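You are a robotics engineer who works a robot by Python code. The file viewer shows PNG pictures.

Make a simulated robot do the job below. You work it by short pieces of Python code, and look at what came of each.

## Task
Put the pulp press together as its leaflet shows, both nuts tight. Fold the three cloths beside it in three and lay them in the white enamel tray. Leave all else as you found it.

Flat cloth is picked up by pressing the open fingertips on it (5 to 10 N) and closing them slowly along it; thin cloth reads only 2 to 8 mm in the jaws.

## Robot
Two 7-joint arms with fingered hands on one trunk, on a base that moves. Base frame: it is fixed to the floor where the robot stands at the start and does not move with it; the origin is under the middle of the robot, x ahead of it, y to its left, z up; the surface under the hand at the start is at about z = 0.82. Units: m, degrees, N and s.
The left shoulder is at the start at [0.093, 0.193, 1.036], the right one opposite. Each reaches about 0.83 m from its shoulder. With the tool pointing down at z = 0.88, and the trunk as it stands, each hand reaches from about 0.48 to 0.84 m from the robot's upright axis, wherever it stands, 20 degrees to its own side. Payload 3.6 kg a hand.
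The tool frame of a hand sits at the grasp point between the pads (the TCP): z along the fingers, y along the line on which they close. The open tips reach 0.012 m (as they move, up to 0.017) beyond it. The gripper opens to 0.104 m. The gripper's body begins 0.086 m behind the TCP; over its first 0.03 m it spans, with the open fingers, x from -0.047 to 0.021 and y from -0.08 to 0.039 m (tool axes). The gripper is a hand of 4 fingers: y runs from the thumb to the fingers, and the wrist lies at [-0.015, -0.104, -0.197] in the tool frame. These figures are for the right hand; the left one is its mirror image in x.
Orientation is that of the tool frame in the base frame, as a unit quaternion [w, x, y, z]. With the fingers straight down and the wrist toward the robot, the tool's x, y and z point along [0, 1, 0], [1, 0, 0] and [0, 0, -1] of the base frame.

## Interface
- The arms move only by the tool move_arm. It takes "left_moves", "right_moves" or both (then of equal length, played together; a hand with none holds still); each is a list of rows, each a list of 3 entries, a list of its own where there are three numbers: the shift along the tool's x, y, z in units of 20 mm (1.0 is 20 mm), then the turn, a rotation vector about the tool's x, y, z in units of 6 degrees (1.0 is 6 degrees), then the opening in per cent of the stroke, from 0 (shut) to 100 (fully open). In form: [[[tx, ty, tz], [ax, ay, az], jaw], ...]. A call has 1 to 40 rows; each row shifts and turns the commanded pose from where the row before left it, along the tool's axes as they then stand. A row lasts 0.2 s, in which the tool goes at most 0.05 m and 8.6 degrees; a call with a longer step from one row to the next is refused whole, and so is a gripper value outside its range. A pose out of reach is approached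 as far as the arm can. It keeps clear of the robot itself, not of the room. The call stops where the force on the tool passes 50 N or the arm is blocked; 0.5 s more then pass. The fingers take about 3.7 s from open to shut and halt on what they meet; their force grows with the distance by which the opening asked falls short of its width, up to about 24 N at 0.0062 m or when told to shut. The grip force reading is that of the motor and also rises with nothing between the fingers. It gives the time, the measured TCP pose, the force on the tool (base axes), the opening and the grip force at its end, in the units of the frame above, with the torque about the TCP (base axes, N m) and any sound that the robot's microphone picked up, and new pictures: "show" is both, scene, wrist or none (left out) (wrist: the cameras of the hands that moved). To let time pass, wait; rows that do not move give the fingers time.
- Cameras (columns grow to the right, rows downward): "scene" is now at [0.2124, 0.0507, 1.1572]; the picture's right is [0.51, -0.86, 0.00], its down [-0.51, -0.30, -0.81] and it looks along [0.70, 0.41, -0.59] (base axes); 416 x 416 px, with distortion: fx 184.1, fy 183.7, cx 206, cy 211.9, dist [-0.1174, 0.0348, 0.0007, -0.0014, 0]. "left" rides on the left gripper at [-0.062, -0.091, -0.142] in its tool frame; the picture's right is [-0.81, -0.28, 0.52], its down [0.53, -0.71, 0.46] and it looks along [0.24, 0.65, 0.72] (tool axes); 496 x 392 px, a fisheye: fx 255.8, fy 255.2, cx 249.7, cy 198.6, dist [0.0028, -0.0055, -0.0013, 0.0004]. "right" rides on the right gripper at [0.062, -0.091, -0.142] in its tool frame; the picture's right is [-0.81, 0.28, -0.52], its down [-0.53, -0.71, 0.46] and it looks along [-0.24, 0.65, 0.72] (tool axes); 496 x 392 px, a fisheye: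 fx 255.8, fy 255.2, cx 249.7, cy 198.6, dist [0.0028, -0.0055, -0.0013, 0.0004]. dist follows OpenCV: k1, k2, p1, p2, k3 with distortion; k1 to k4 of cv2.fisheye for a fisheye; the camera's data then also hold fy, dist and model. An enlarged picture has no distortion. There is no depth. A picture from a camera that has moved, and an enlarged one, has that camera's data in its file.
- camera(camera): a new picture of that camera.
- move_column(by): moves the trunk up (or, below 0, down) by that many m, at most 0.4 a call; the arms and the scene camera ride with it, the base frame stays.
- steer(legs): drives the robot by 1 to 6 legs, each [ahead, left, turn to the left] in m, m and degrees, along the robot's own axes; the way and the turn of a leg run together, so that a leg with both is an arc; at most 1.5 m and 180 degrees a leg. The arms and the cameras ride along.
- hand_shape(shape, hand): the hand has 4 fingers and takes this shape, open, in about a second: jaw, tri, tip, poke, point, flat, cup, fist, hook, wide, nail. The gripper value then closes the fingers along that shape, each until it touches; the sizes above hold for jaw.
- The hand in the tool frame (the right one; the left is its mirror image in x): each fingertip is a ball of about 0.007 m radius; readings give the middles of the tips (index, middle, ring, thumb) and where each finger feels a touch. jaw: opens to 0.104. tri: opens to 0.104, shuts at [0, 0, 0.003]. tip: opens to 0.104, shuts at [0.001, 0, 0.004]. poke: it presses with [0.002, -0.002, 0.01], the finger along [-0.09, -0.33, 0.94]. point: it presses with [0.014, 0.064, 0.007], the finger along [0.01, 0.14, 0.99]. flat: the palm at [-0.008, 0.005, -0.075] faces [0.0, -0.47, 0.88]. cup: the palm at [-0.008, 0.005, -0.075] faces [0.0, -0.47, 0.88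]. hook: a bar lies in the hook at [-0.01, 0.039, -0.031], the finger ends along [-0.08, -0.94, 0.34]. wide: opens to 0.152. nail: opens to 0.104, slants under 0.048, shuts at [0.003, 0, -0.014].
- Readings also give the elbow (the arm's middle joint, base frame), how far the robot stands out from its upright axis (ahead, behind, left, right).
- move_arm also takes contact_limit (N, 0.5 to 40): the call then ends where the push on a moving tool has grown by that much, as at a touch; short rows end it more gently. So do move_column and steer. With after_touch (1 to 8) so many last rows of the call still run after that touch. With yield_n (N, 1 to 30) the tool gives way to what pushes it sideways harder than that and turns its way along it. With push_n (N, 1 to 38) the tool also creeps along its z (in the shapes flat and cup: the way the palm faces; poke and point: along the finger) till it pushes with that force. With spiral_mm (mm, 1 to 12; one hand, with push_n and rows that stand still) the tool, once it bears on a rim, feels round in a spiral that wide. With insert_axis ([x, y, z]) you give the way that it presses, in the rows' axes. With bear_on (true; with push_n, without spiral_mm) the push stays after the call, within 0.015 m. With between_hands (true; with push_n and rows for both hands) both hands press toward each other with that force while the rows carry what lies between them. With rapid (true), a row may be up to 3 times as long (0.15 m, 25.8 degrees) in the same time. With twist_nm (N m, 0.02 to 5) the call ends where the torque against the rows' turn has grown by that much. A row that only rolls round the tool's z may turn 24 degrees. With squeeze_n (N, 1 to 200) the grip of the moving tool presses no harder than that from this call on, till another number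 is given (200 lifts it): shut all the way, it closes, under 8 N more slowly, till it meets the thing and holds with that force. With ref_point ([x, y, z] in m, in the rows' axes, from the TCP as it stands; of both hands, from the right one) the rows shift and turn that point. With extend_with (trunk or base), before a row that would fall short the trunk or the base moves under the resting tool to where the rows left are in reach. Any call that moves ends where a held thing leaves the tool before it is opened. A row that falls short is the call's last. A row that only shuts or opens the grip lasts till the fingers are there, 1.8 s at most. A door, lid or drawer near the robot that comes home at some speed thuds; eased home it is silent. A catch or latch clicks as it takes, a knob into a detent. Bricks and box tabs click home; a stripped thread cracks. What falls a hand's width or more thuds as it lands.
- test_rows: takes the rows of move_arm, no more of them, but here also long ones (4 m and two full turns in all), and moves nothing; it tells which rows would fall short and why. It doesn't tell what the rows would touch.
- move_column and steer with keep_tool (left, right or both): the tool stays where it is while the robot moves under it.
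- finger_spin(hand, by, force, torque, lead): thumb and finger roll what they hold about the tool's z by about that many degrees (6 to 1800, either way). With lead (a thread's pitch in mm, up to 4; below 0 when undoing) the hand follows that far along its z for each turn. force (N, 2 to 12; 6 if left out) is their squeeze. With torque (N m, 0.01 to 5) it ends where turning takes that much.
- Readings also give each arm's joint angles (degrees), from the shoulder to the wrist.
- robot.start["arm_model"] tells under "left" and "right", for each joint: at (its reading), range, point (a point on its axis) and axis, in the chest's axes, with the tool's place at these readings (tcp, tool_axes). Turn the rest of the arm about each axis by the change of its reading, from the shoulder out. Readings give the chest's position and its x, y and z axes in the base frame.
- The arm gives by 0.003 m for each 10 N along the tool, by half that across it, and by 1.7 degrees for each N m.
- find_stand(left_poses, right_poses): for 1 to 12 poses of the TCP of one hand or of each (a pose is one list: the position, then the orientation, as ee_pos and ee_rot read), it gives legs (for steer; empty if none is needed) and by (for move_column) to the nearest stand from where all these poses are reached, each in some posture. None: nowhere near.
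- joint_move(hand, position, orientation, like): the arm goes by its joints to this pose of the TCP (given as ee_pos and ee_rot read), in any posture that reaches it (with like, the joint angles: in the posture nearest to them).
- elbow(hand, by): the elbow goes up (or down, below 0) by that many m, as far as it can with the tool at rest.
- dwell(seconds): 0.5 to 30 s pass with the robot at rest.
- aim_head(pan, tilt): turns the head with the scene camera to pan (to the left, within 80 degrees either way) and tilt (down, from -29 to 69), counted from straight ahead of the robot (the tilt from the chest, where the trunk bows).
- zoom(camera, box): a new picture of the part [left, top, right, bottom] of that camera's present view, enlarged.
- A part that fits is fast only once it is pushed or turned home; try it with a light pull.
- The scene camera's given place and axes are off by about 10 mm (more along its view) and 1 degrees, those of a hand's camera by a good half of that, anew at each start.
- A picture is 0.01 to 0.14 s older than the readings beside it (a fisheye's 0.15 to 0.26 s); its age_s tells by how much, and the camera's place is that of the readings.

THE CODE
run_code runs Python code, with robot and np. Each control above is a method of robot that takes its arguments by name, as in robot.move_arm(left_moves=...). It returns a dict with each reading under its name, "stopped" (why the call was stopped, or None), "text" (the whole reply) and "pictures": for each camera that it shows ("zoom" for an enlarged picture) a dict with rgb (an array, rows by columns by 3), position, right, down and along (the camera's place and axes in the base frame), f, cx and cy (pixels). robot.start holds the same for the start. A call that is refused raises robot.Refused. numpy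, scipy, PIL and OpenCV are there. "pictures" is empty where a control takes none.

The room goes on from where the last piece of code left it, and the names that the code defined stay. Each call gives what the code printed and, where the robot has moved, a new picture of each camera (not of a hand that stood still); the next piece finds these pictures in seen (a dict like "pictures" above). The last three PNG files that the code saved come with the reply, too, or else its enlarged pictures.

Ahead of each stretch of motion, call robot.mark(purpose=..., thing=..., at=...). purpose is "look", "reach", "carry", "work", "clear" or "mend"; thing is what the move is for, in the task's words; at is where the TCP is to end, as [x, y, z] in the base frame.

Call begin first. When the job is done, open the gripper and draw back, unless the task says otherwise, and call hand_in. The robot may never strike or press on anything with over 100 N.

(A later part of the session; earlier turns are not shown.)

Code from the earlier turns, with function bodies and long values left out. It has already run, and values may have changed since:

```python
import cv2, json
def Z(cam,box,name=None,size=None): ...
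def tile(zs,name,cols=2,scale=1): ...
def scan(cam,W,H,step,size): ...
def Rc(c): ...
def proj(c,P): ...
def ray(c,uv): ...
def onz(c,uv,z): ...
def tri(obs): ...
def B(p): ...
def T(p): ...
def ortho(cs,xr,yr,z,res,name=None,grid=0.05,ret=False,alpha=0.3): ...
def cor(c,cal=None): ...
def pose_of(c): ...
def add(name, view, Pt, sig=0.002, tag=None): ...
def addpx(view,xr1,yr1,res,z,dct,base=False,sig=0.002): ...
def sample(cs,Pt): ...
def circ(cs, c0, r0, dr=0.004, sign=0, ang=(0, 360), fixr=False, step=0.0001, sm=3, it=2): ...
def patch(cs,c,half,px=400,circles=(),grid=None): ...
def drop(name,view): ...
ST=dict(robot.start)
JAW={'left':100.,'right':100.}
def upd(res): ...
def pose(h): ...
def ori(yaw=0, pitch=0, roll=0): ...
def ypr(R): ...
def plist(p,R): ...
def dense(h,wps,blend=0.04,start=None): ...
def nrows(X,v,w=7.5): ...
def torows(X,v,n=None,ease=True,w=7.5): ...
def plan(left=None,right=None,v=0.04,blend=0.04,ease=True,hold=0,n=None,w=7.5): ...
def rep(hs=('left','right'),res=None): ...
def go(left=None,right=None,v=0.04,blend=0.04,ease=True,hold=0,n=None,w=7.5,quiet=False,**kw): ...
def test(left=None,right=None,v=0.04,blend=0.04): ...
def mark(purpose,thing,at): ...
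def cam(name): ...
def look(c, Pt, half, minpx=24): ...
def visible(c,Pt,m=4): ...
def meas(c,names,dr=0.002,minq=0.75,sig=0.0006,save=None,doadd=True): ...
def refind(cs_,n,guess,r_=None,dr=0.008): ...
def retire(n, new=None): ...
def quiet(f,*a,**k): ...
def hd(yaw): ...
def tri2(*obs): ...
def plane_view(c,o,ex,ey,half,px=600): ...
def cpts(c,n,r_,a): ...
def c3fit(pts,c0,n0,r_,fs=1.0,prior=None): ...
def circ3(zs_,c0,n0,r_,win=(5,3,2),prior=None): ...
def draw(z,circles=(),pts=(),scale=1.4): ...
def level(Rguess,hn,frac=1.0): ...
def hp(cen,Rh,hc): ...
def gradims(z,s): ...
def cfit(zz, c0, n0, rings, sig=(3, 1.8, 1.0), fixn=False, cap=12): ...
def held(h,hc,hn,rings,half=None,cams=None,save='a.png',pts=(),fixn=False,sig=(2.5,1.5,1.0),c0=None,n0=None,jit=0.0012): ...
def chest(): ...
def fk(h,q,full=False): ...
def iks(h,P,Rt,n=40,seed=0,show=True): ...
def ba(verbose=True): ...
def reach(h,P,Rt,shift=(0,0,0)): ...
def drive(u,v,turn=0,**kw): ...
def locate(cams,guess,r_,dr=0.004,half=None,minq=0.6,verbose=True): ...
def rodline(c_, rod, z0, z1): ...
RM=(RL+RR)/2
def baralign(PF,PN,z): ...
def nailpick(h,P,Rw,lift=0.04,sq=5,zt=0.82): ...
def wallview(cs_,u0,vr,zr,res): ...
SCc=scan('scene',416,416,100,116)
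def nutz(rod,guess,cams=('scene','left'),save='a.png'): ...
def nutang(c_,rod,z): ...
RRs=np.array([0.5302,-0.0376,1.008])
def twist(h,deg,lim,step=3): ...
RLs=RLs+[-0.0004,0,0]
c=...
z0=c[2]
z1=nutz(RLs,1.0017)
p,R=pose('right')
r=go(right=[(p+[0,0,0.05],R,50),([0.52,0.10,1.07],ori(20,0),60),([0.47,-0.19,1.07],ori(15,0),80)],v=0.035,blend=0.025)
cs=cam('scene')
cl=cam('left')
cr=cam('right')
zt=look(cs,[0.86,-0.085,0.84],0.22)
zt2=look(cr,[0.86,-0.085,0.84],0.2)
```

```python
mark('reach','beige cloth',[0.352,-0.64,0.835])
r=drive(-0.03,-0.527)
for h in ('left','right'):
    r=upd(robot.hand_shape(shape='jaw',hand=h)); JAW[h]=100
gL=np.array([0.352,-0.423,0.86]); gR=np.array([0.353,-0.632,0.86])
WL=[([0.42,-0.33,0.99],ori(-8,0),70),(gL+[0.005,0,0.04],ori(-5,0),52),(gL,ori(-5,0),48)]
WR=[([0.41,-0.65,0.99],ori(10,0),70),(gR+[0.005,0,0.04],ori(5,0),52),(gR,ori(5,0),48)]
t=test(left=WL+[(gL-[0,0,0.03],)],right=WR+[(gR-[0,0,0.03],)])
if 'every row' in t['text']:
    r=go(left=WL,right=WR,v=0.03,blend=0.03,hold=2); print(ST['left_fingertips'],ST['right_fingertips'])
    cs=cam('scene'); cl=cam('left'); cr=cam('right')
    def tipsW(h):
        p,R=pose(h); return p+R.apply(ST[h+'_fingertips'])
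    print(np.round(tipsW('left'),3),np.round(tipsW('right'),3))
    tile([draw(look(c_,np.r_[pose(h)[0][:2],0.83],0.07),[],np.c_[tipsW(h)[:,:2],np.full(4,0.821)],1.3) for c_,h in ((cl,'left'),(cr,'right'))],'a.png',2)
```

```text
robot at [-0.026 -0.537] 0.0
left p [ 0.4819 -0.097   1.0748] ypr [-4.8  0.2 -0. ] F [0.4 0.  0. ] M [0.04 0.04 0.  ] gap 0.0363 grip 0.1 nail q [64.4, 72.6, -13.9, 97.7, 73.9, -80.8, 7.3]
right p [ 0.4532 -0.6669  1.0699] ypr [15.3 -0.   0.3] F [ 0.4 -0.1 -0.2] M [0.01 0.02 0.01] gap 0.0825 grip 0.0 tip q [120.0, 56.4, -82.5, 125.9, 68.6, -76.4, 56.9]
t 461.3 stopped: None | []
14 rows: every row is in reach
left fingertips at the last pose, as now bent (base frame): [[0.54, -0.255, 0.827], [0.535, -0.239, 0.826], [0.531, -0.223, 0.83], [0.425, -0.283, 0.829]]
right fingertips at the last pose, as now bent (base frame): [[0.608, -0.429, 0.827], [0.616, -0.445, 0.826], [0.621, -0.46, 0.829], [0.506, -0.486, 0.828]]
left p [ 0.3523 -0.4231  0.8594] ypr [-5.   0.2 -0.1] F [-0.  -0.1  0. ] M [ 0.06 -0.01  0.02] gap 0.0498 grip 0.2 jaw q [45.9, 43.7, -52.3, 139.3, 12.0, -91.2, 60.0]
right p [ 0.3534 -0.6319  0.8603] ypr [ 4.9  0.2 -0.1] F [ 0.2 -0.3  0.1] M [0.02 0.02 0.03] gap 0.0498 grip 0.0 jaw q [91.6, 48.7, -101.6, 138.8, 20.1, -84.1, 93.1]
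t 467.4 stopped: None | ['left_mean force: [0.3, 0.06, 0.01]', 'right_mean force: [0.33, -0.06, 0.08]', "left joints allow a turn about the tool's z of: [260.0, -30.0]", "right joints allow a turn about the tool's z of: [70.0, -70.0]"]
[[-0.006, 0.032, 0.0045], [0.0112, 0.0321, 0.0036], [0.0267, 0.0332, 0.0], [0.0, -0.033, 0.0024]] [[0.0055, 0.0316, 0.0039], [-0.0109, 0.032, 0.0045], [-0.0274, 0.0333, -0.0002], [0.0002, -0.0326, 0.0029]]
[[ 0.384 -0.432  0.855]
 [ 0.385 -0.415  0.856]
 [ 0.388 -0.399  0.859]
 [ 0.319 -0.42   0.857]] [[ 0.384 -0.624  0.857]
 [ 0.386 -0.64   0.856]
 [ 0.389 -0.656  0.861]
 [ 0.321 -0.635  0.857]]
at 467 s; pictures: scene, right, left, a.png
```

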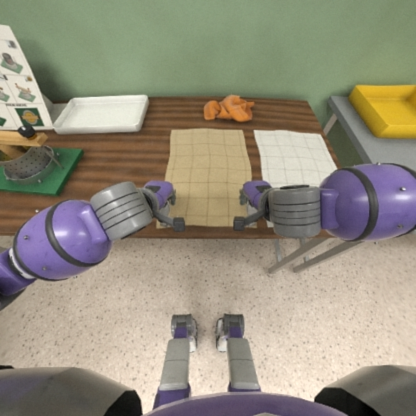

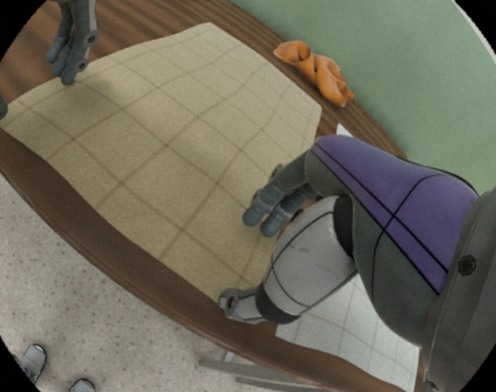

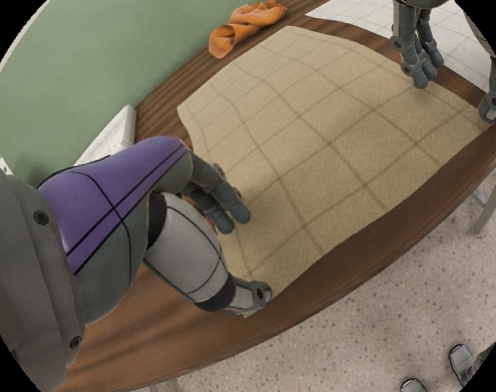

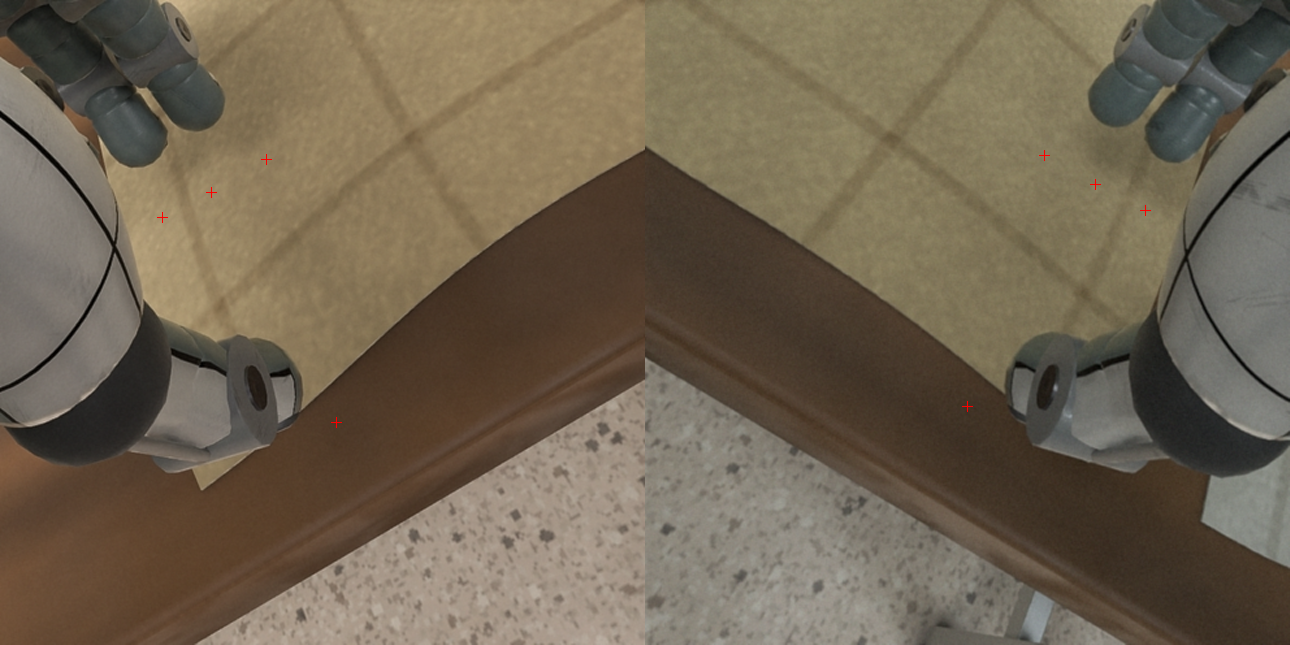

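```python
print(pose('left'),pose('right'))
cs=cam('scene');cl=cam('left');cr=cam('right')
from PIL import Image
Image.fromarray(cs['rgb']).resize((832,832)).save('a.png')
Image.fromarray(np.hstack([cl['rgb'],cr['rgb']])).resize((1984,784)).save('b.png')
```

```text
(array([ 0.35228453, -0.42306697,  0.8594    ]), Rotation.from_matrix(array([[ 0.08785145,  0.99612631,  0.00380882],
                            [ 0.99613158, -0.08784295, -0.00234365],
                            [-0.00199999,  0.00399998, -0.99999   ]]))) (array([ 0.35338819, -0.63193543,  0.8603    ]), Rotation.from_matrix(array([[-0.08618374,  0.99627123,  0.00399914],
                            [ 0.99627651,  0.08619224, -0.00200374],
                            [-0.00234096,  0.00381156, -0.99999   ]])))
at 467 s; pictures: a.png, b.png
```

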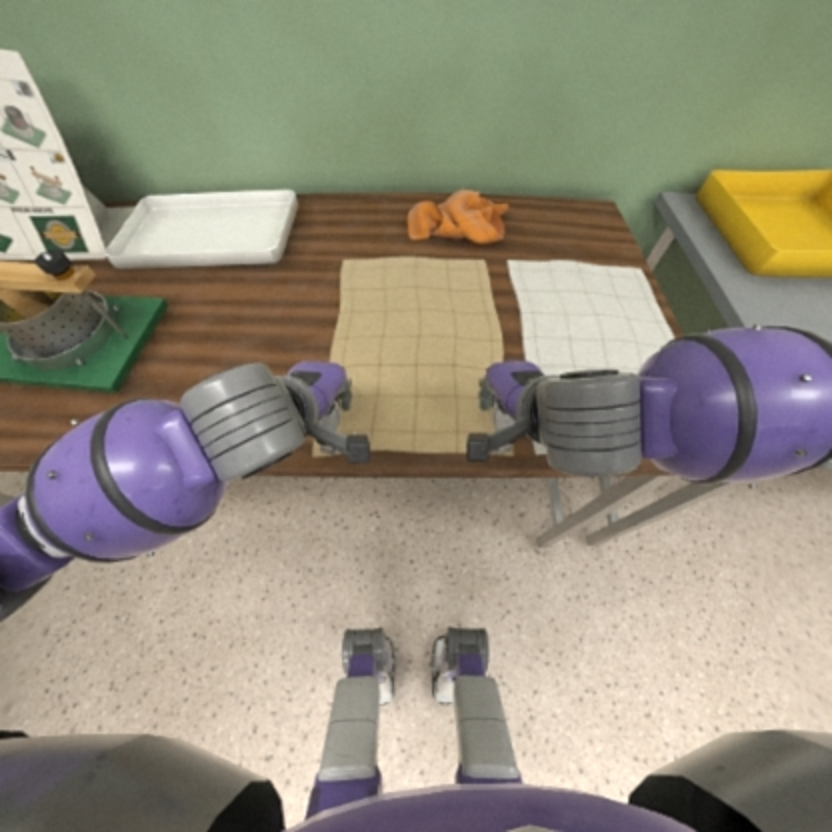

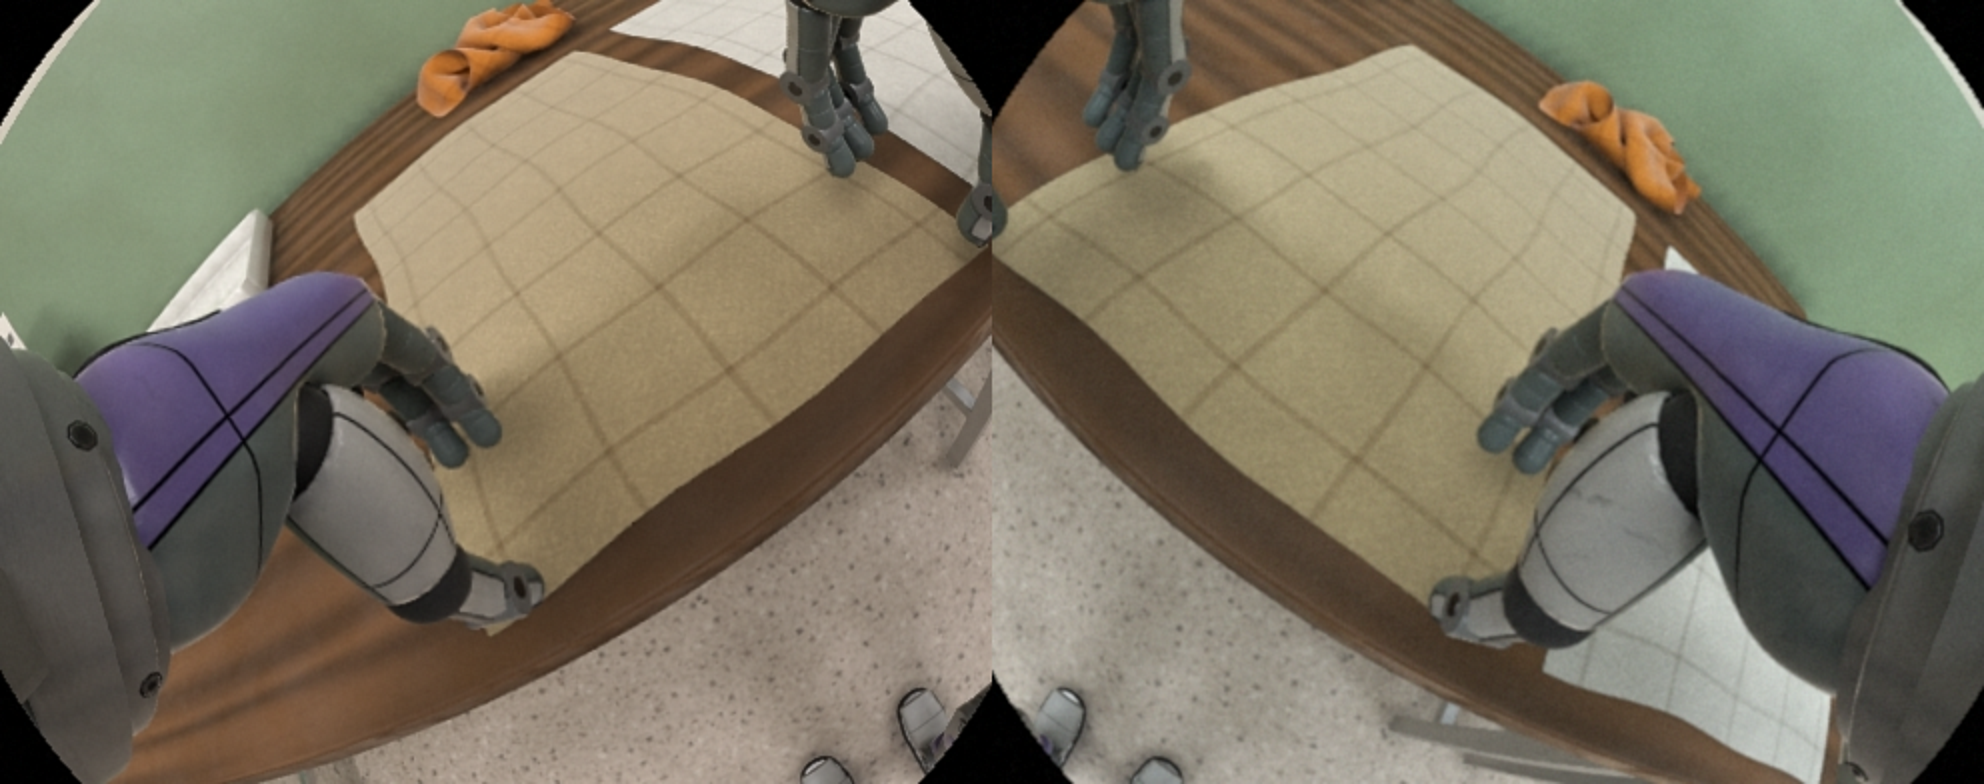

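```python
print(np.round(tipsW('left'),4)); print(np.round(tipsW('right'),4))
pl,Rl=pose('left'); pr,Rr=pose('right')
F0={h:np.array(T(ST[h+'_ft_force'])) for h in('left','right')}; print(F0)
mark('reach','beige cloth',[pl[0],pl[1],0.831])
res=go(left=[([pl[0],pl[1],0.833],ori(-5),48)],right=[([pr[0],pr[1],0.833],ori(5),48)],v=0.012,contact_limit=4)
z0=[[0,0,0],[0,0,0],48]
res=upd(robot.move_arm(left_moves=[z0]*4,right_moves=[z0]*4,push_n=7)); rep(res=res)
print(np.round(tipsW('left'),4)); print(np.round(tipsW('right'),4))
```

```text
[[ 0.3837 -0.4319  0.855 ]
 [ 0.3853 -0.4147  0.8559]
 [ 0.3877 -0.3994  0.8595]
 [ 0.3194 -0.4202  0.8569]]
[[ 0.3844 -0.6237  0.8565]
 [ 0.3862 -0.64    0.8559]
 [ 0.3889 -0.6564  0.8607]
 [ 0.3209 -0.6346  0.8573]]
{'left': array([-0.03632512, -0.09316912,  0.        ]), 'right': array([ 0.20685712, -0.29531361,  0.1       ])}
left p [ 0.3522 -0.4229  0.8333] ypr [-5.  -0.3  0. ] F [ 0.2 -0.4  0. ] M [0.09 0.02 0.04] gap 0.0501 grip 0.1 jaw q [43.3, 43.7, -53.6, 135.7, 9.2, -86.8, 60.1]
right p [ 0.3531 -0.6319  0.8327] ypr [ 4.9 -0.4 -0.1] F [-0.1 -0.1  0.4] M [-0.02 -0.02  0.  ] gap 0.0498 grip 0.0 jaw q [89.1, 47.8, -104.1, 135.1, 16.5, -81.1, 94.1]
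t 469.0 stopped: None | ["left joints allow a turn about the tool's z of: [260.0, -70.0]", "right joints allow a turn about the tool's z of: [80.0, -70.0]"]
left p [ 0.3527 -0.4237  0.8312] ypr [-5.   0.3 -0.2] F [-0.5  0.2  8.6] M [ 0.03 -0.17  0.  ] gap 0.0498 grip 0.0 jaw q [42.9, 43.7, -53.7, 135.4, 8.4, -85.8, 60.2]
right p [ 0.3535 -0.6314  0.8319] ypr [ 4.9  0.1 -0.1] F [ 0.4 -0.7  6.9] M [-0.05 -0.16  0.02] gap 0.0495 grip 0.1 jaw q [88.8, 47.6, -104.1, 134.9, 15.7, -81.2, 94.3]
t 470.3 stopped: None | ['left_mean force: [-0.25, 0.27, 6.27]', 'left_touch: [-, -, -, [-0.0041, -0.037, 0.0122]]', 'right_mean force: [0.18, -0.73, 5.93]', 'right_touch: [-, -, -, [0.0042, -0.0357, 0.0124]]', "left joints allow a turn about the tool's z of: [260.0, -70.0]", "right joints allow a turn about the tool's z of: [80.0, -70.0]"]
[[ 0.3841 -0.4325  0.8269]
 [ 0.385  -0.4162  0.8283]
 [ 0.3881 -0.4     0.8313]
 [ 0.3198 -0.4208  0.8286]]
[[ 0.3845 -0.6232  0.828 ]
 [ 0.3863 -0.6395  0.8275]
 [ 0.389  -0.6559  0.8322]
 [ 0.321  -0.634   0.829 ]]
at 470 s; pictures: scene, right, left
```

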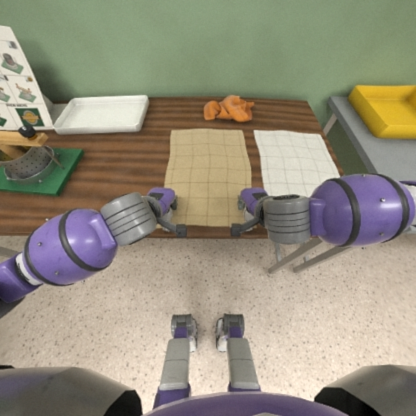

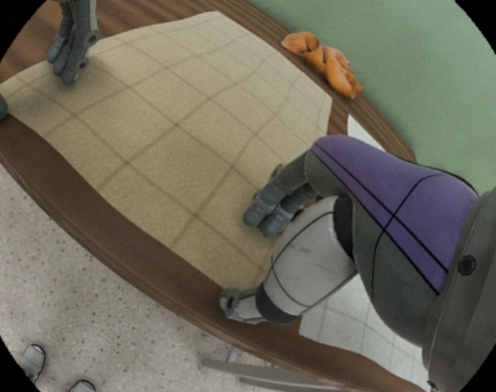

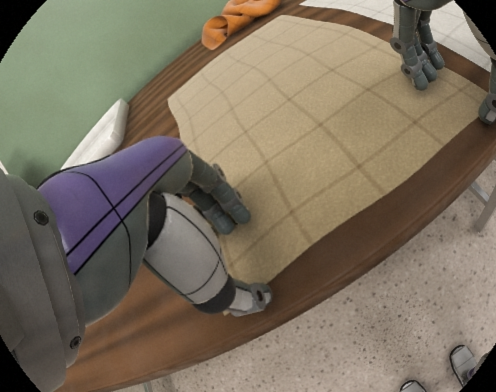

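```python
mark('work','beige cloth',[pl[0],pl[1],0.831])
def closerows(j0,n=12,tail=3):
    return [[[0,0,0],[0,0,0],float(j)] for j in np.linspace(j0,0,n+1)[1:]]+[[[0,0,0],[0,0,0],0]]*tail
rows=closerows(48,12,2)
res=upd(robot.move_arm(left_moves=rows,right_moves=rows,push_n=7)); JAW['left']=JAW['right']=0; rep(res=res)
print(np.round(tipsW('left'),4)); print(np.round(tipsW('right'),4))
cl=cam('left');cr=cam('right')
zl=look(cl,pose('left')[0],0.06); zr=look(cr,pose('right')[0],0.06)
zl2=look(cr,pose('left')[0],0.06); zr2=look(cl,pose('right')[0],0.06)
tile([zl['rgb'],zr['rgb'],zl2['rgb'],zr2['rgb']],'a.png',2,1)
```

```text
left p [ 0.353  -0.4237  0.831 ] ypr [-5.   0.1 -0.2] F [ 0.6 -0.3  1.1] M [ 0.03 -0.    0.  ] gap 0.0279 grip 5.6 jaw q [42.9, 43.7, -53.7, 135.4, 8.4, -85.8, 60.2]
right p [ 0.3535 -0.6308  0.8323] ypr [ 4.9  0.2 -0. ] F [-1.  -0.1  4.3] M [ 0.02 -0.09  0.03] gap 0.0432 grip 0.1 jaw q [88.7, 47.7, -104.1, 135.1, 15.5, -81.1, 94.3]
t 471.6 stopped: stopped in row 2 (right hand): the held thing left the tool; the commanded pose is now the measured one | ['left_mean force: [1.44, -0.47, 4.75]', 'right_mean force: [1.1, 0.69, 4.13]', 'right_touch: [[0.0089, 0.0333, 0.0116], -, -, -]', "left joints allow a turn about the tool's z of: [260.0, -70.0]", "right joints allow a turn about the tool's z of: [80.0, -70.0]", 'stopped in row 2 (right hand): the held thing left the tool; the commanded pose is now the measured one']
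[[ 0.3698 -0.4306  0.8281]
 [ 0.375  -0.4144  0.8281]
 [ 0.3723 -0.3978  0.8312]
 [ 0.3371 -0.4231  0.8292]]
[[ 0.3843 -0.6219  0.8279]
 [ 0.3824 -0.6395  0.8281]
 [ 0.3844 -0.6549  0.832 ]
 [ 0.3229 -0.6329  0.8292]]
at 472 s; pictures: scene, right, left, a.png
```

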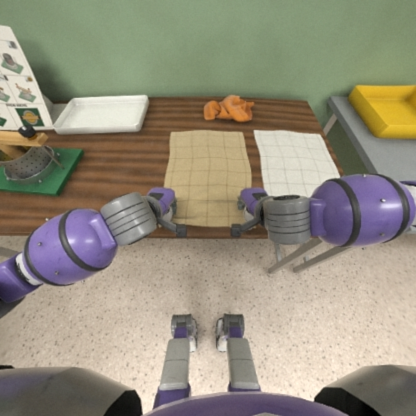

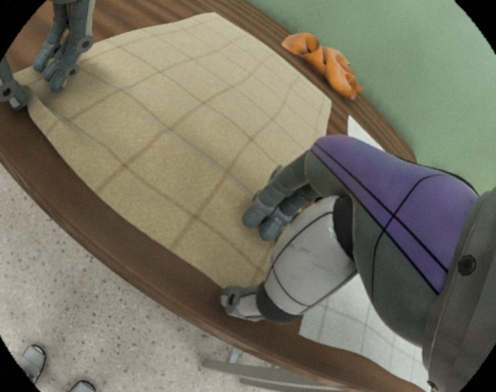

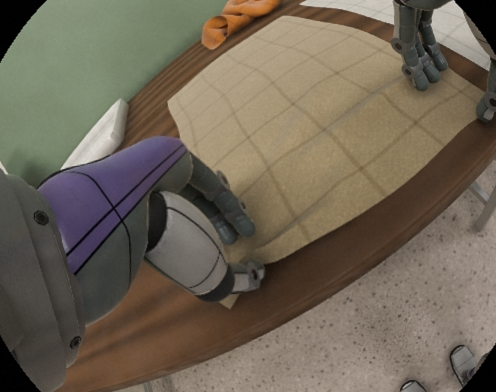

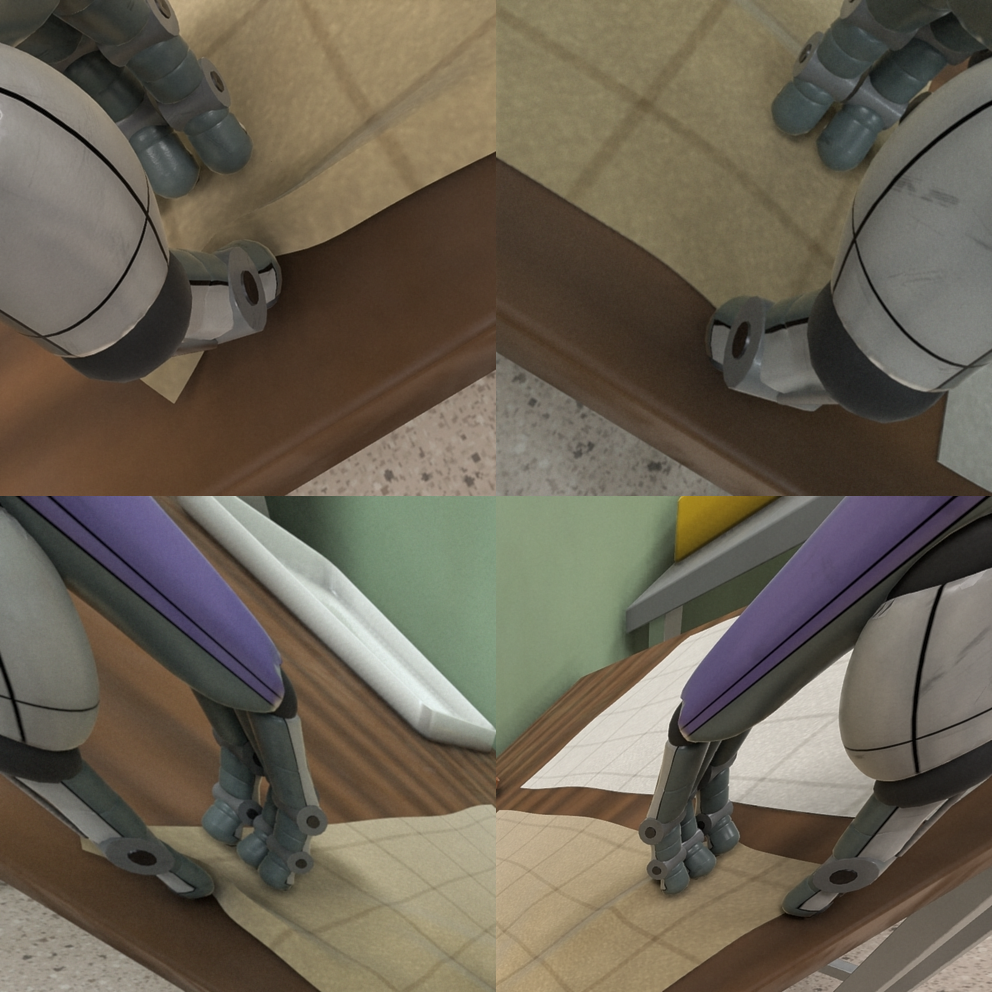

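```python
jl=ST['left_finger_gap']/0.104*100; jr=ST['right_finger_gap']/0.104*100
res=upd(robot.move_arm(left_moves=closerows(jl,10,2),right_moves=closerows(jr,10,2),push_n=7)); JAW['left']=JAW['right']=0; rep(res=res)
print(np.round(tipsW('left'),4)); print(np.round(tipsW('right'),4))
def handviews(name='a.png',half=0.06):
    cl=cam('left');cr=cam('right')
    zl=look(cl,pose('left')[0],half); zr=look(cr,pose('right')[0],half)
    zl2=look(cr,pose('left')[0],half); zr2=look(cl,pose('right')[0],half)
    tile([zl['rgb'],zr['rgb'],zl2['rgb'],zr2['rgb']],name,2,1)
handviews()
```

```text
left p [ 0.3537 -0.423   0.8307] ypr [-5.   0.5 -0.3] F [0.6 1.2 6.8] M [ 0.   -0.11  0.05] gap 0.0003 grip 23.5 jaw q [42.6, 43.8, -53.5, 135.2, 8.2, -85.4, 60.2]
right p [ 0.3539 -0.6306  0.8313] ypr [4.9 0.4 0.1] F [-0.7 -0.1  7.4] M [-0.04 -0.08 -0.02] gap 0.0042 grip 24.4 jaw q [88.2, 47.7, -103.7, 134.8, 15.3, -80.9, 94.0]
t 477.6 stopped: None | ['left_mean force: [0.57, 0.0, 7.0]', 'right_mean force: [0.0, 0.2, 6.89]', "left joints allow a turn about the tool's z of: [260.0, -40.0]", "right joints allow a turn about the tool's z of: [80.0, -70.0]"]
[[ 0.3585 -0.4299  0.8272]
 [ 0.36   -0.4125  0.8282]
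 [ 0.3585 -0.3961  0.8306]
 [ 0.3557 -0.4222  0.8324]]
[[ 0.3559 -0.6208  0.8297]
 [ 0.3646 -0.6412  0.8288]
 [ 0.3601 -0.6578  0.8296]
 [ 0.3549 -0.631   0.8326]]
at 478 s; pictures: scene, right, left, a.png
```

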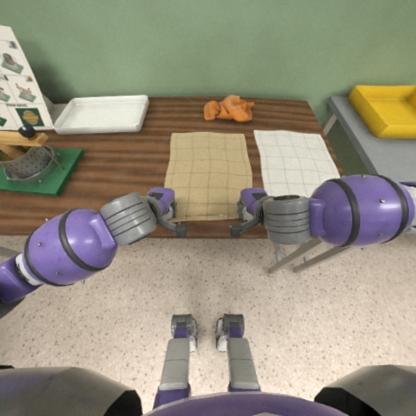

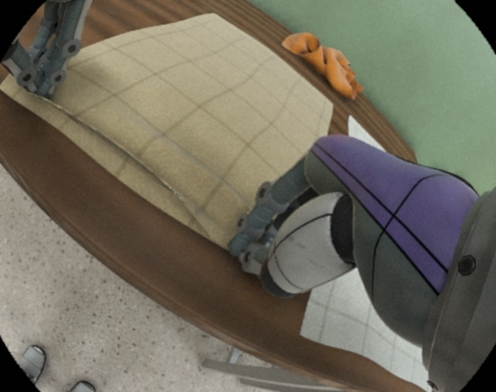

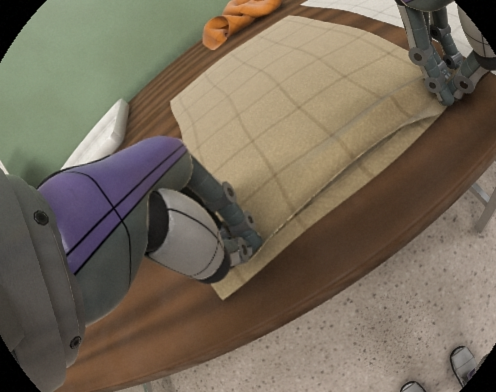

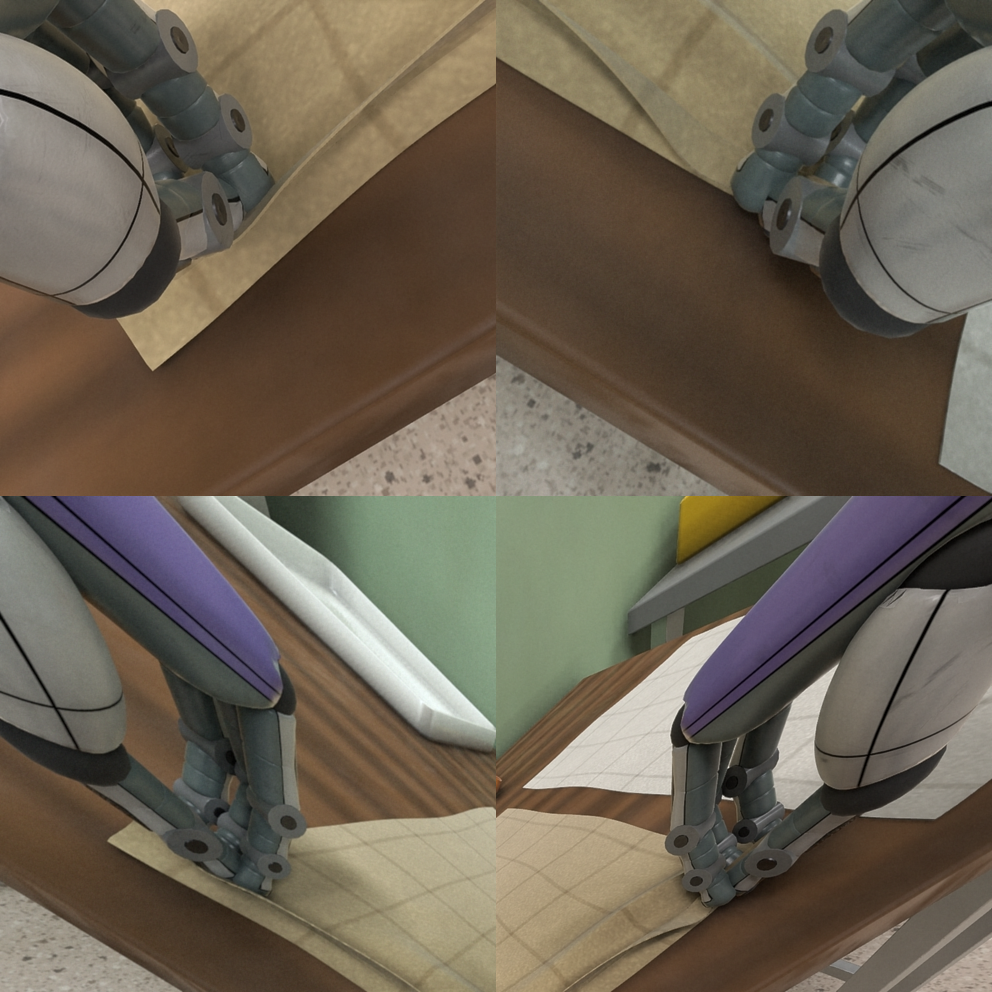

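```python
pl,Rl=pose('left'); pr,Rr=pose('right')
mark('work','beige cloth',[pl[0]+0.015,pl[1],0.885])
res=go(left=[([pl[0]+0.003,pl[1],0.85],ori(-5),0),([pl[0]+0.02,pl[1],0.885],ori(-5),0)],right=[([pr[0]+0.003,pr[1],0.85],ori(5),0),([pr[0]+0.02,pr[1],0.885],ori(5),0)],v=0.012)
handviews(half=0.08)
cs=cam('scene')
zs=[look(cs,[u,v,0.82],0.13) for u in(0.42,0.65) for v in (-0.45,-0.62)]
ortho(zs,(0.28,0.82),(-0.74,-0.32),0.822,0.0007,'b.png',grid=0.02,alpha=0.15);
```

```text
left p [ 0.3607 -0.4232  0.853 ] ypr [-5.  -0.4  0.3] F [ 0.1  0.1 -0.1] M [0.02 0.   0.  ] gap 0.0003 grip 21.5 jaw q [45.9, 42.6, -51.6, 136.7, 12.4, -90.3, 58.5]
right p [ 0.3608 -0.631   0.8538] ypr [ 4.9 -0.5  0.1] F [-0.1 -0.1 -0.2] M [ 0.   -0.04  0.01] gap 0.0015 grip 24.7 jaw q [90.9, 48.4, -100.9, 136.3, 20.9, -82.1, 92.0]
t 478.9 stopped: stopped in row 4 (left hand): the held thing left the tool; the commanded pose is now the measured one | ["left joints allow a turn about the tool's z of: [260.0, -30.0]", "right joints allow a turn about the tool's z of: [80.0, -60.0]", 'stopped in row 4 (left hand): the held thing left the tool; the commanded pose is now the measured one']
at 479 s; pictures: scene, right, left, a.png, b.png
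```

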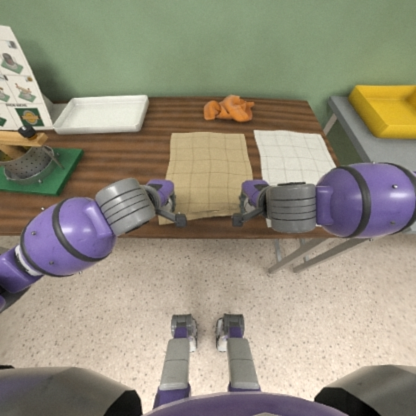

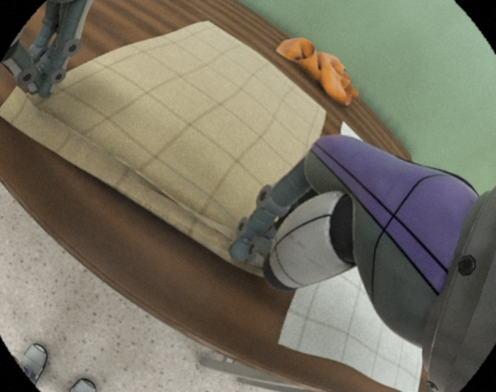

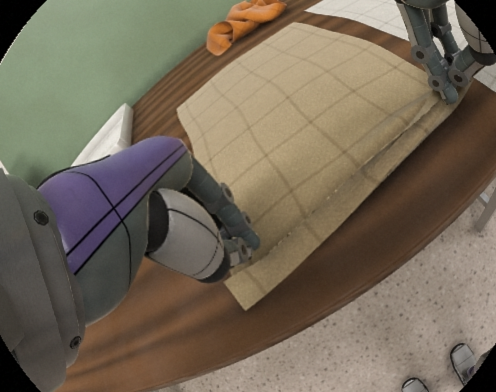

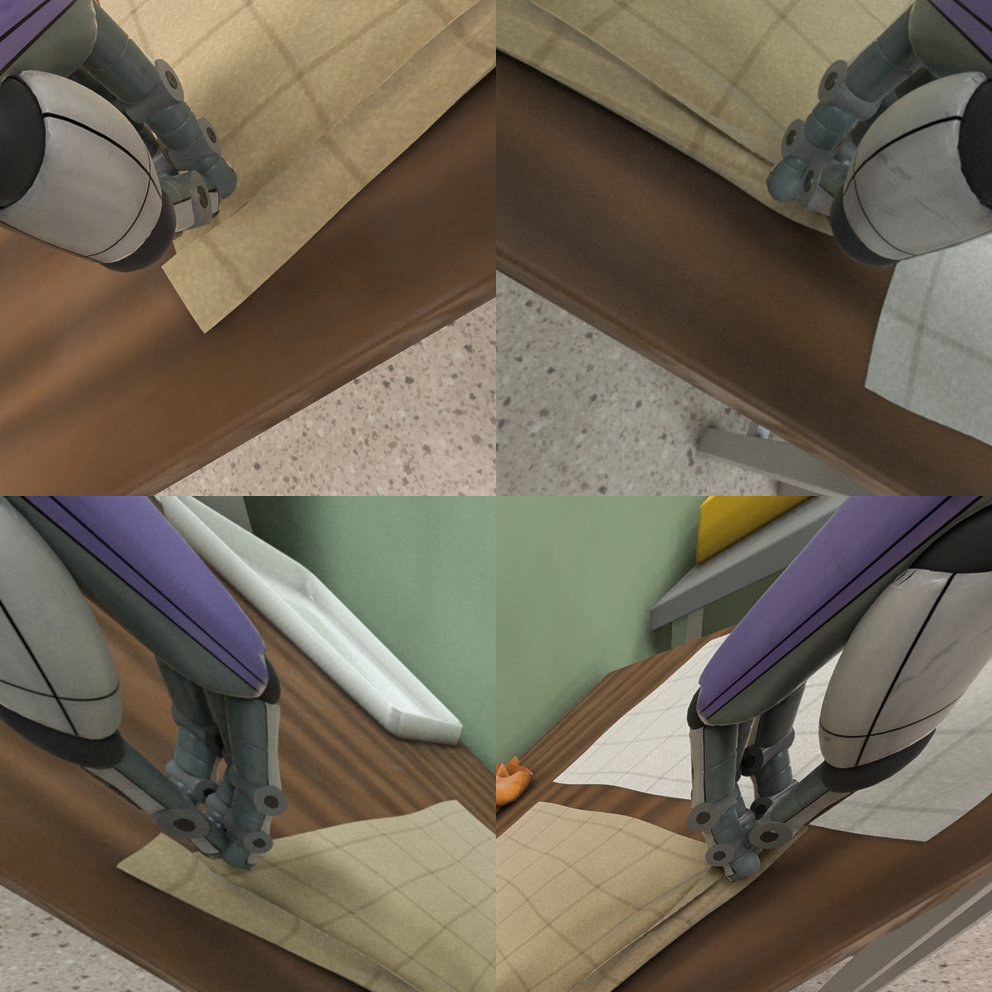

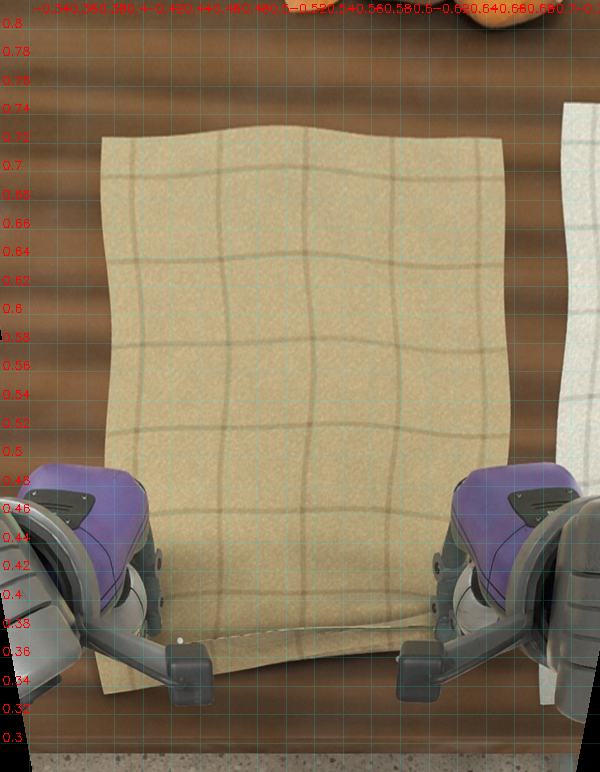

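```python
cl=cam('left');cr=cam('right')
zl=look(cl,pose('left')[0],0.08); zl2=look(cr,pose('left')[0],0.08)
print(tri2((zl,(206,332)),(zl2,(118,370))))
a=look(cl,pose('left')[0]-[0,0,0.01],0.03);b=look(cr,pose('left')[0]-[0,0,0.01],0.03)
c=look(cr,pose('right')[0]-[0,0,0.01],0.03);d=look(cl,pose('right')[0]-[0,0,0.01],0.03)
tile([a['rgb'],c['rgb'],b['rgb'],d['rgb']],'a.png',2,1.5)
print(np.round(tipsW('left'),4)); print(np.round(tipsW('right'),4)); print(ST.get('left_touch'),ST.get('right_touch'))
print(res['text'])
```

```text
(array([ 0.33421927, -0.39302138,  0.82291664]), [0.0009, 0.0009])
[[ 0.3655 -0.43    0.8485]
 [ 0.3667 -0.4126  0.8499]
 [ 0.3655 -0.3964  0.8531]
 [ 0.3627 -0.4225  0.8547]]
[[ 0.3613 -0.6238  0.8517]
 [ 0.3712 -0.642   0.85  ]
 [ 0.3661 -0.6573  0.8527]
 [ 0.3677 -0.6309  0.8571]]
[None, None, None, [-0.0041, -0.037, 0.0122]] [[0.0089, 0.0333, 0.0116], None, None, None]
time_s: 478.9
left_ee_pos: [0.4898, -0.2633, 0.853]
left_ee_rot: [-0.004, 0.6, 0.8, -0.001]
left_ft_force: [0.1, 0.1, -0.1]
left_ft_torque: [0.02, 0.01, 0.0]
left_finger_gap: 0.0003
left_grip_force: 21.5
left_shape: jaw
left_fingertips: [[-0.0063, 0.0054, 0.0044], [0.0111, 0.0051, 0.0031], [0.0272, 0.0024, 0.0], [0.0009, 0.0019, -0.0017]]
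left_joint angles: [45.9, 42.6, -51.6, 136.7, 12.4, -90.3, 58.5]
left_elbow: [0.183, -0.085, 0.981]
right_ee_pos: [0.5654, -0.4568, 0.8538]
right_ee_rot: [-0.003, 0.528, 0.849, -0.003]
right_ft_force: [-0.1, -0.1, -0.2]
right_ft_torque: [0.02, -0.04, 0.01]
right_finger_gap: 0.0015
right_grip_force: 24.7
right_shape: jaw
right_fingertips: [[0.0071, 0.0011, 0.0021], [-0.0119, 0.0094, 0.0037], [-0.0267, 0.003, 0.001], [-0.0005, 0.0068, -0.0034]]
right_joint angles: [90.9, 48.4, -100.9, 136.3, 20.9, -82.1, 92.0]
right_elbow: [0.569, -0.786, 1.105]
left joints allow a turn about the tool's z of: [260.0, -30.0]
right joints allow a turn about the tool's z of: [80.0, -60.0]
trunk travel left (down, up): [-0.434, 0.102]
robot x, y, heading: [0.1709, -0.5095, 21.3]
stands out: [0.44, 0.26, 0.46, 0.47]
chest position: [0.2112, -0.4899, 1.2118]
chest axes: [[0.8433, 0.3315, -0.4232], [-0.3658, 0.9307, 0.0], [0.3938, 0.1548, 0.9061]]
head pan, tilt: [0.1, 61.9]
stopped in row 4 (left hand): the held thing left the tool; the commanded pose is now the measured one
at 479 s; pictures: a.png
```

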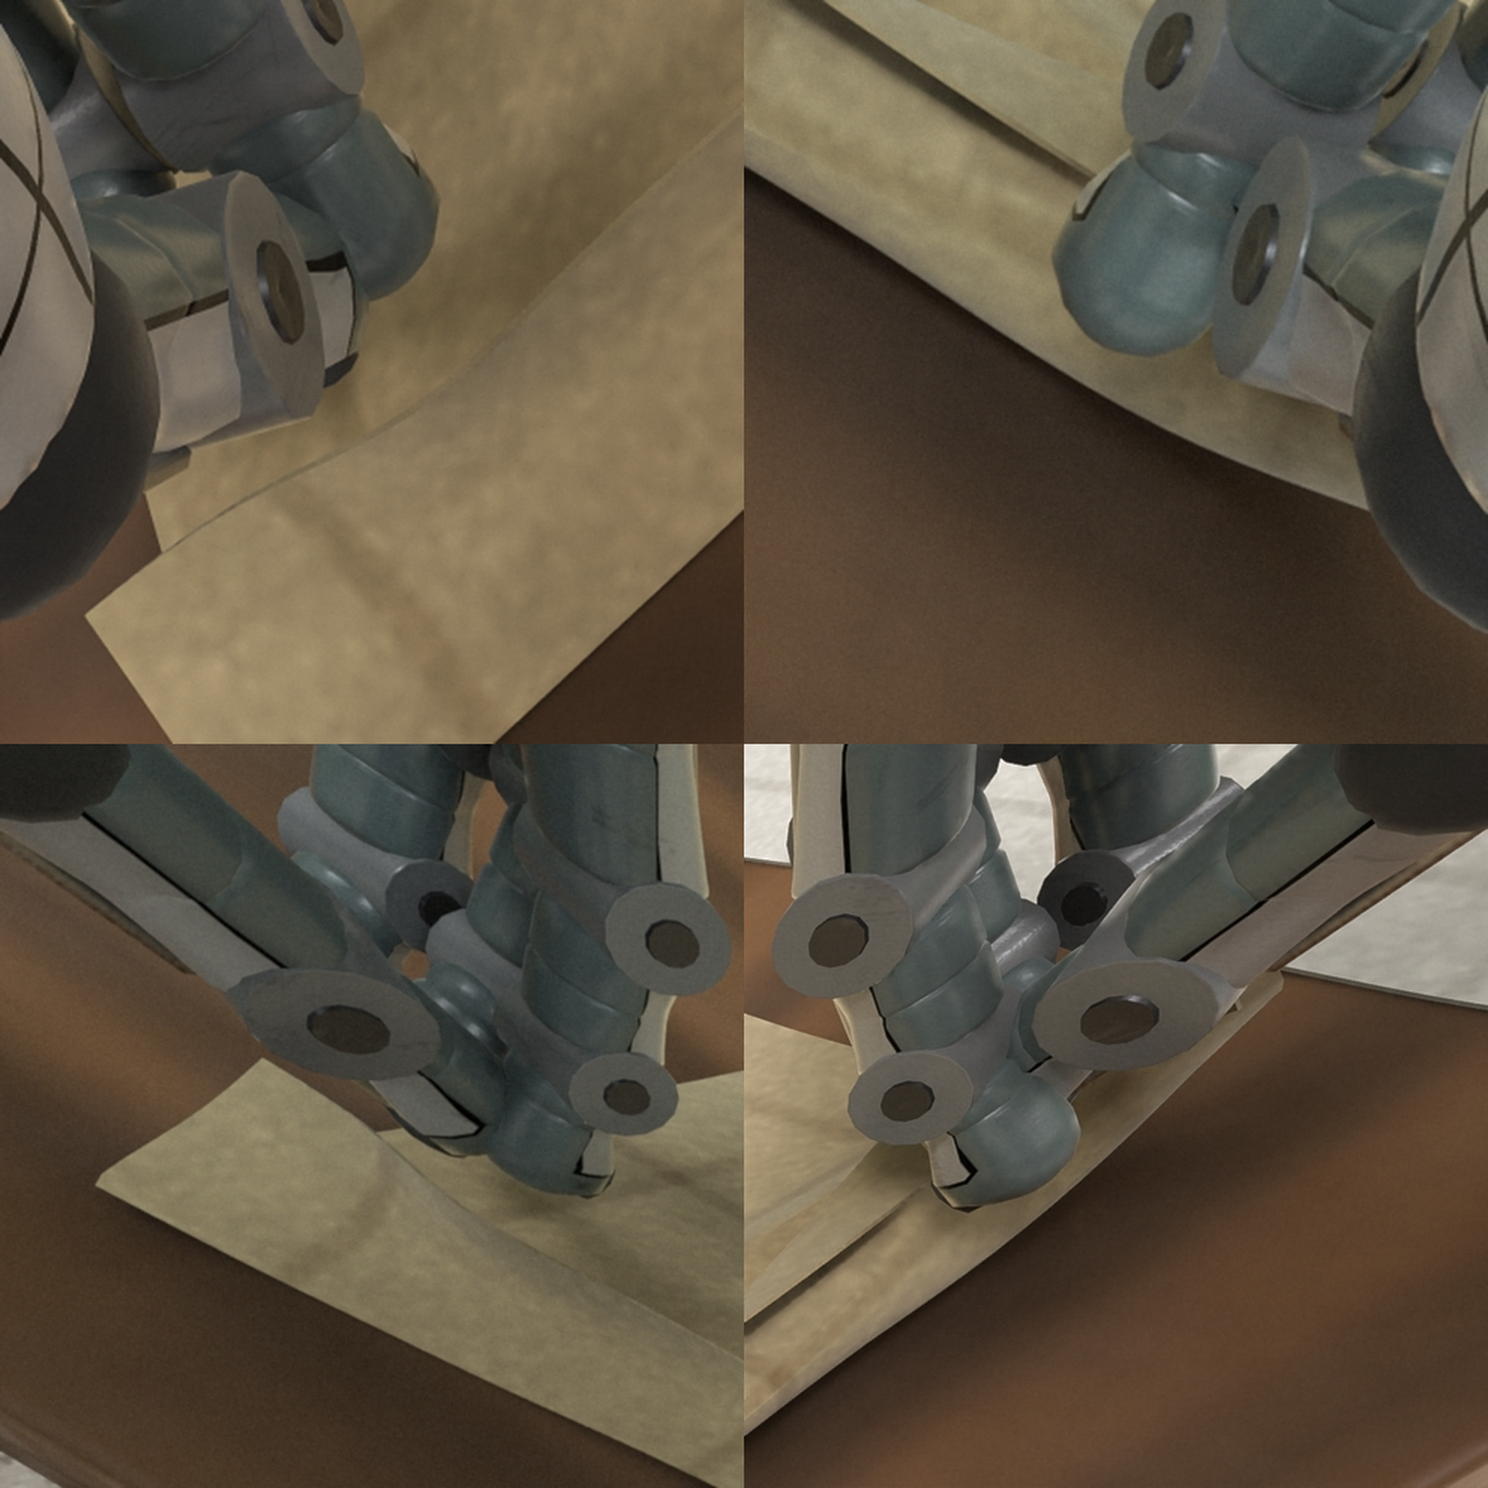

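```python
s=1/1.5
print('corner',tri2((a,(205*s+0,0)),(b,(98*s,(1185-744)*s))) if 0 else '')
print('ridge end',tri2((a,(86*s,615*s)),(b,(262*s,(1058-744)*s))))
cs=cam('scene')
zsL=[look(cl,[0.37,v,0.83],0.06) for v in(-0.42,-0.5,-0.58,-0.66)]
zsR=[look(cr,[0.37,v,0.83],0.06) for v in(-0.42,-0.5,-0.58,-0.66)]
zsS=[look(cs,[0.37,v,0.83],0.07) for v in(-0.42,-0.5,-0.58,-0.66)]
tile([z['rgb'] for z in zsL+zsR]+[cv2.resize(z['rgb'],(496,496)) for z in zsS],'a.png',4,1)
```

```text
corner 
ridge end (array([ 0.36039974, -0.38913227,  0.83418337]), [0.0004, 0.0004])
at 479 s; pictures: a.png
```

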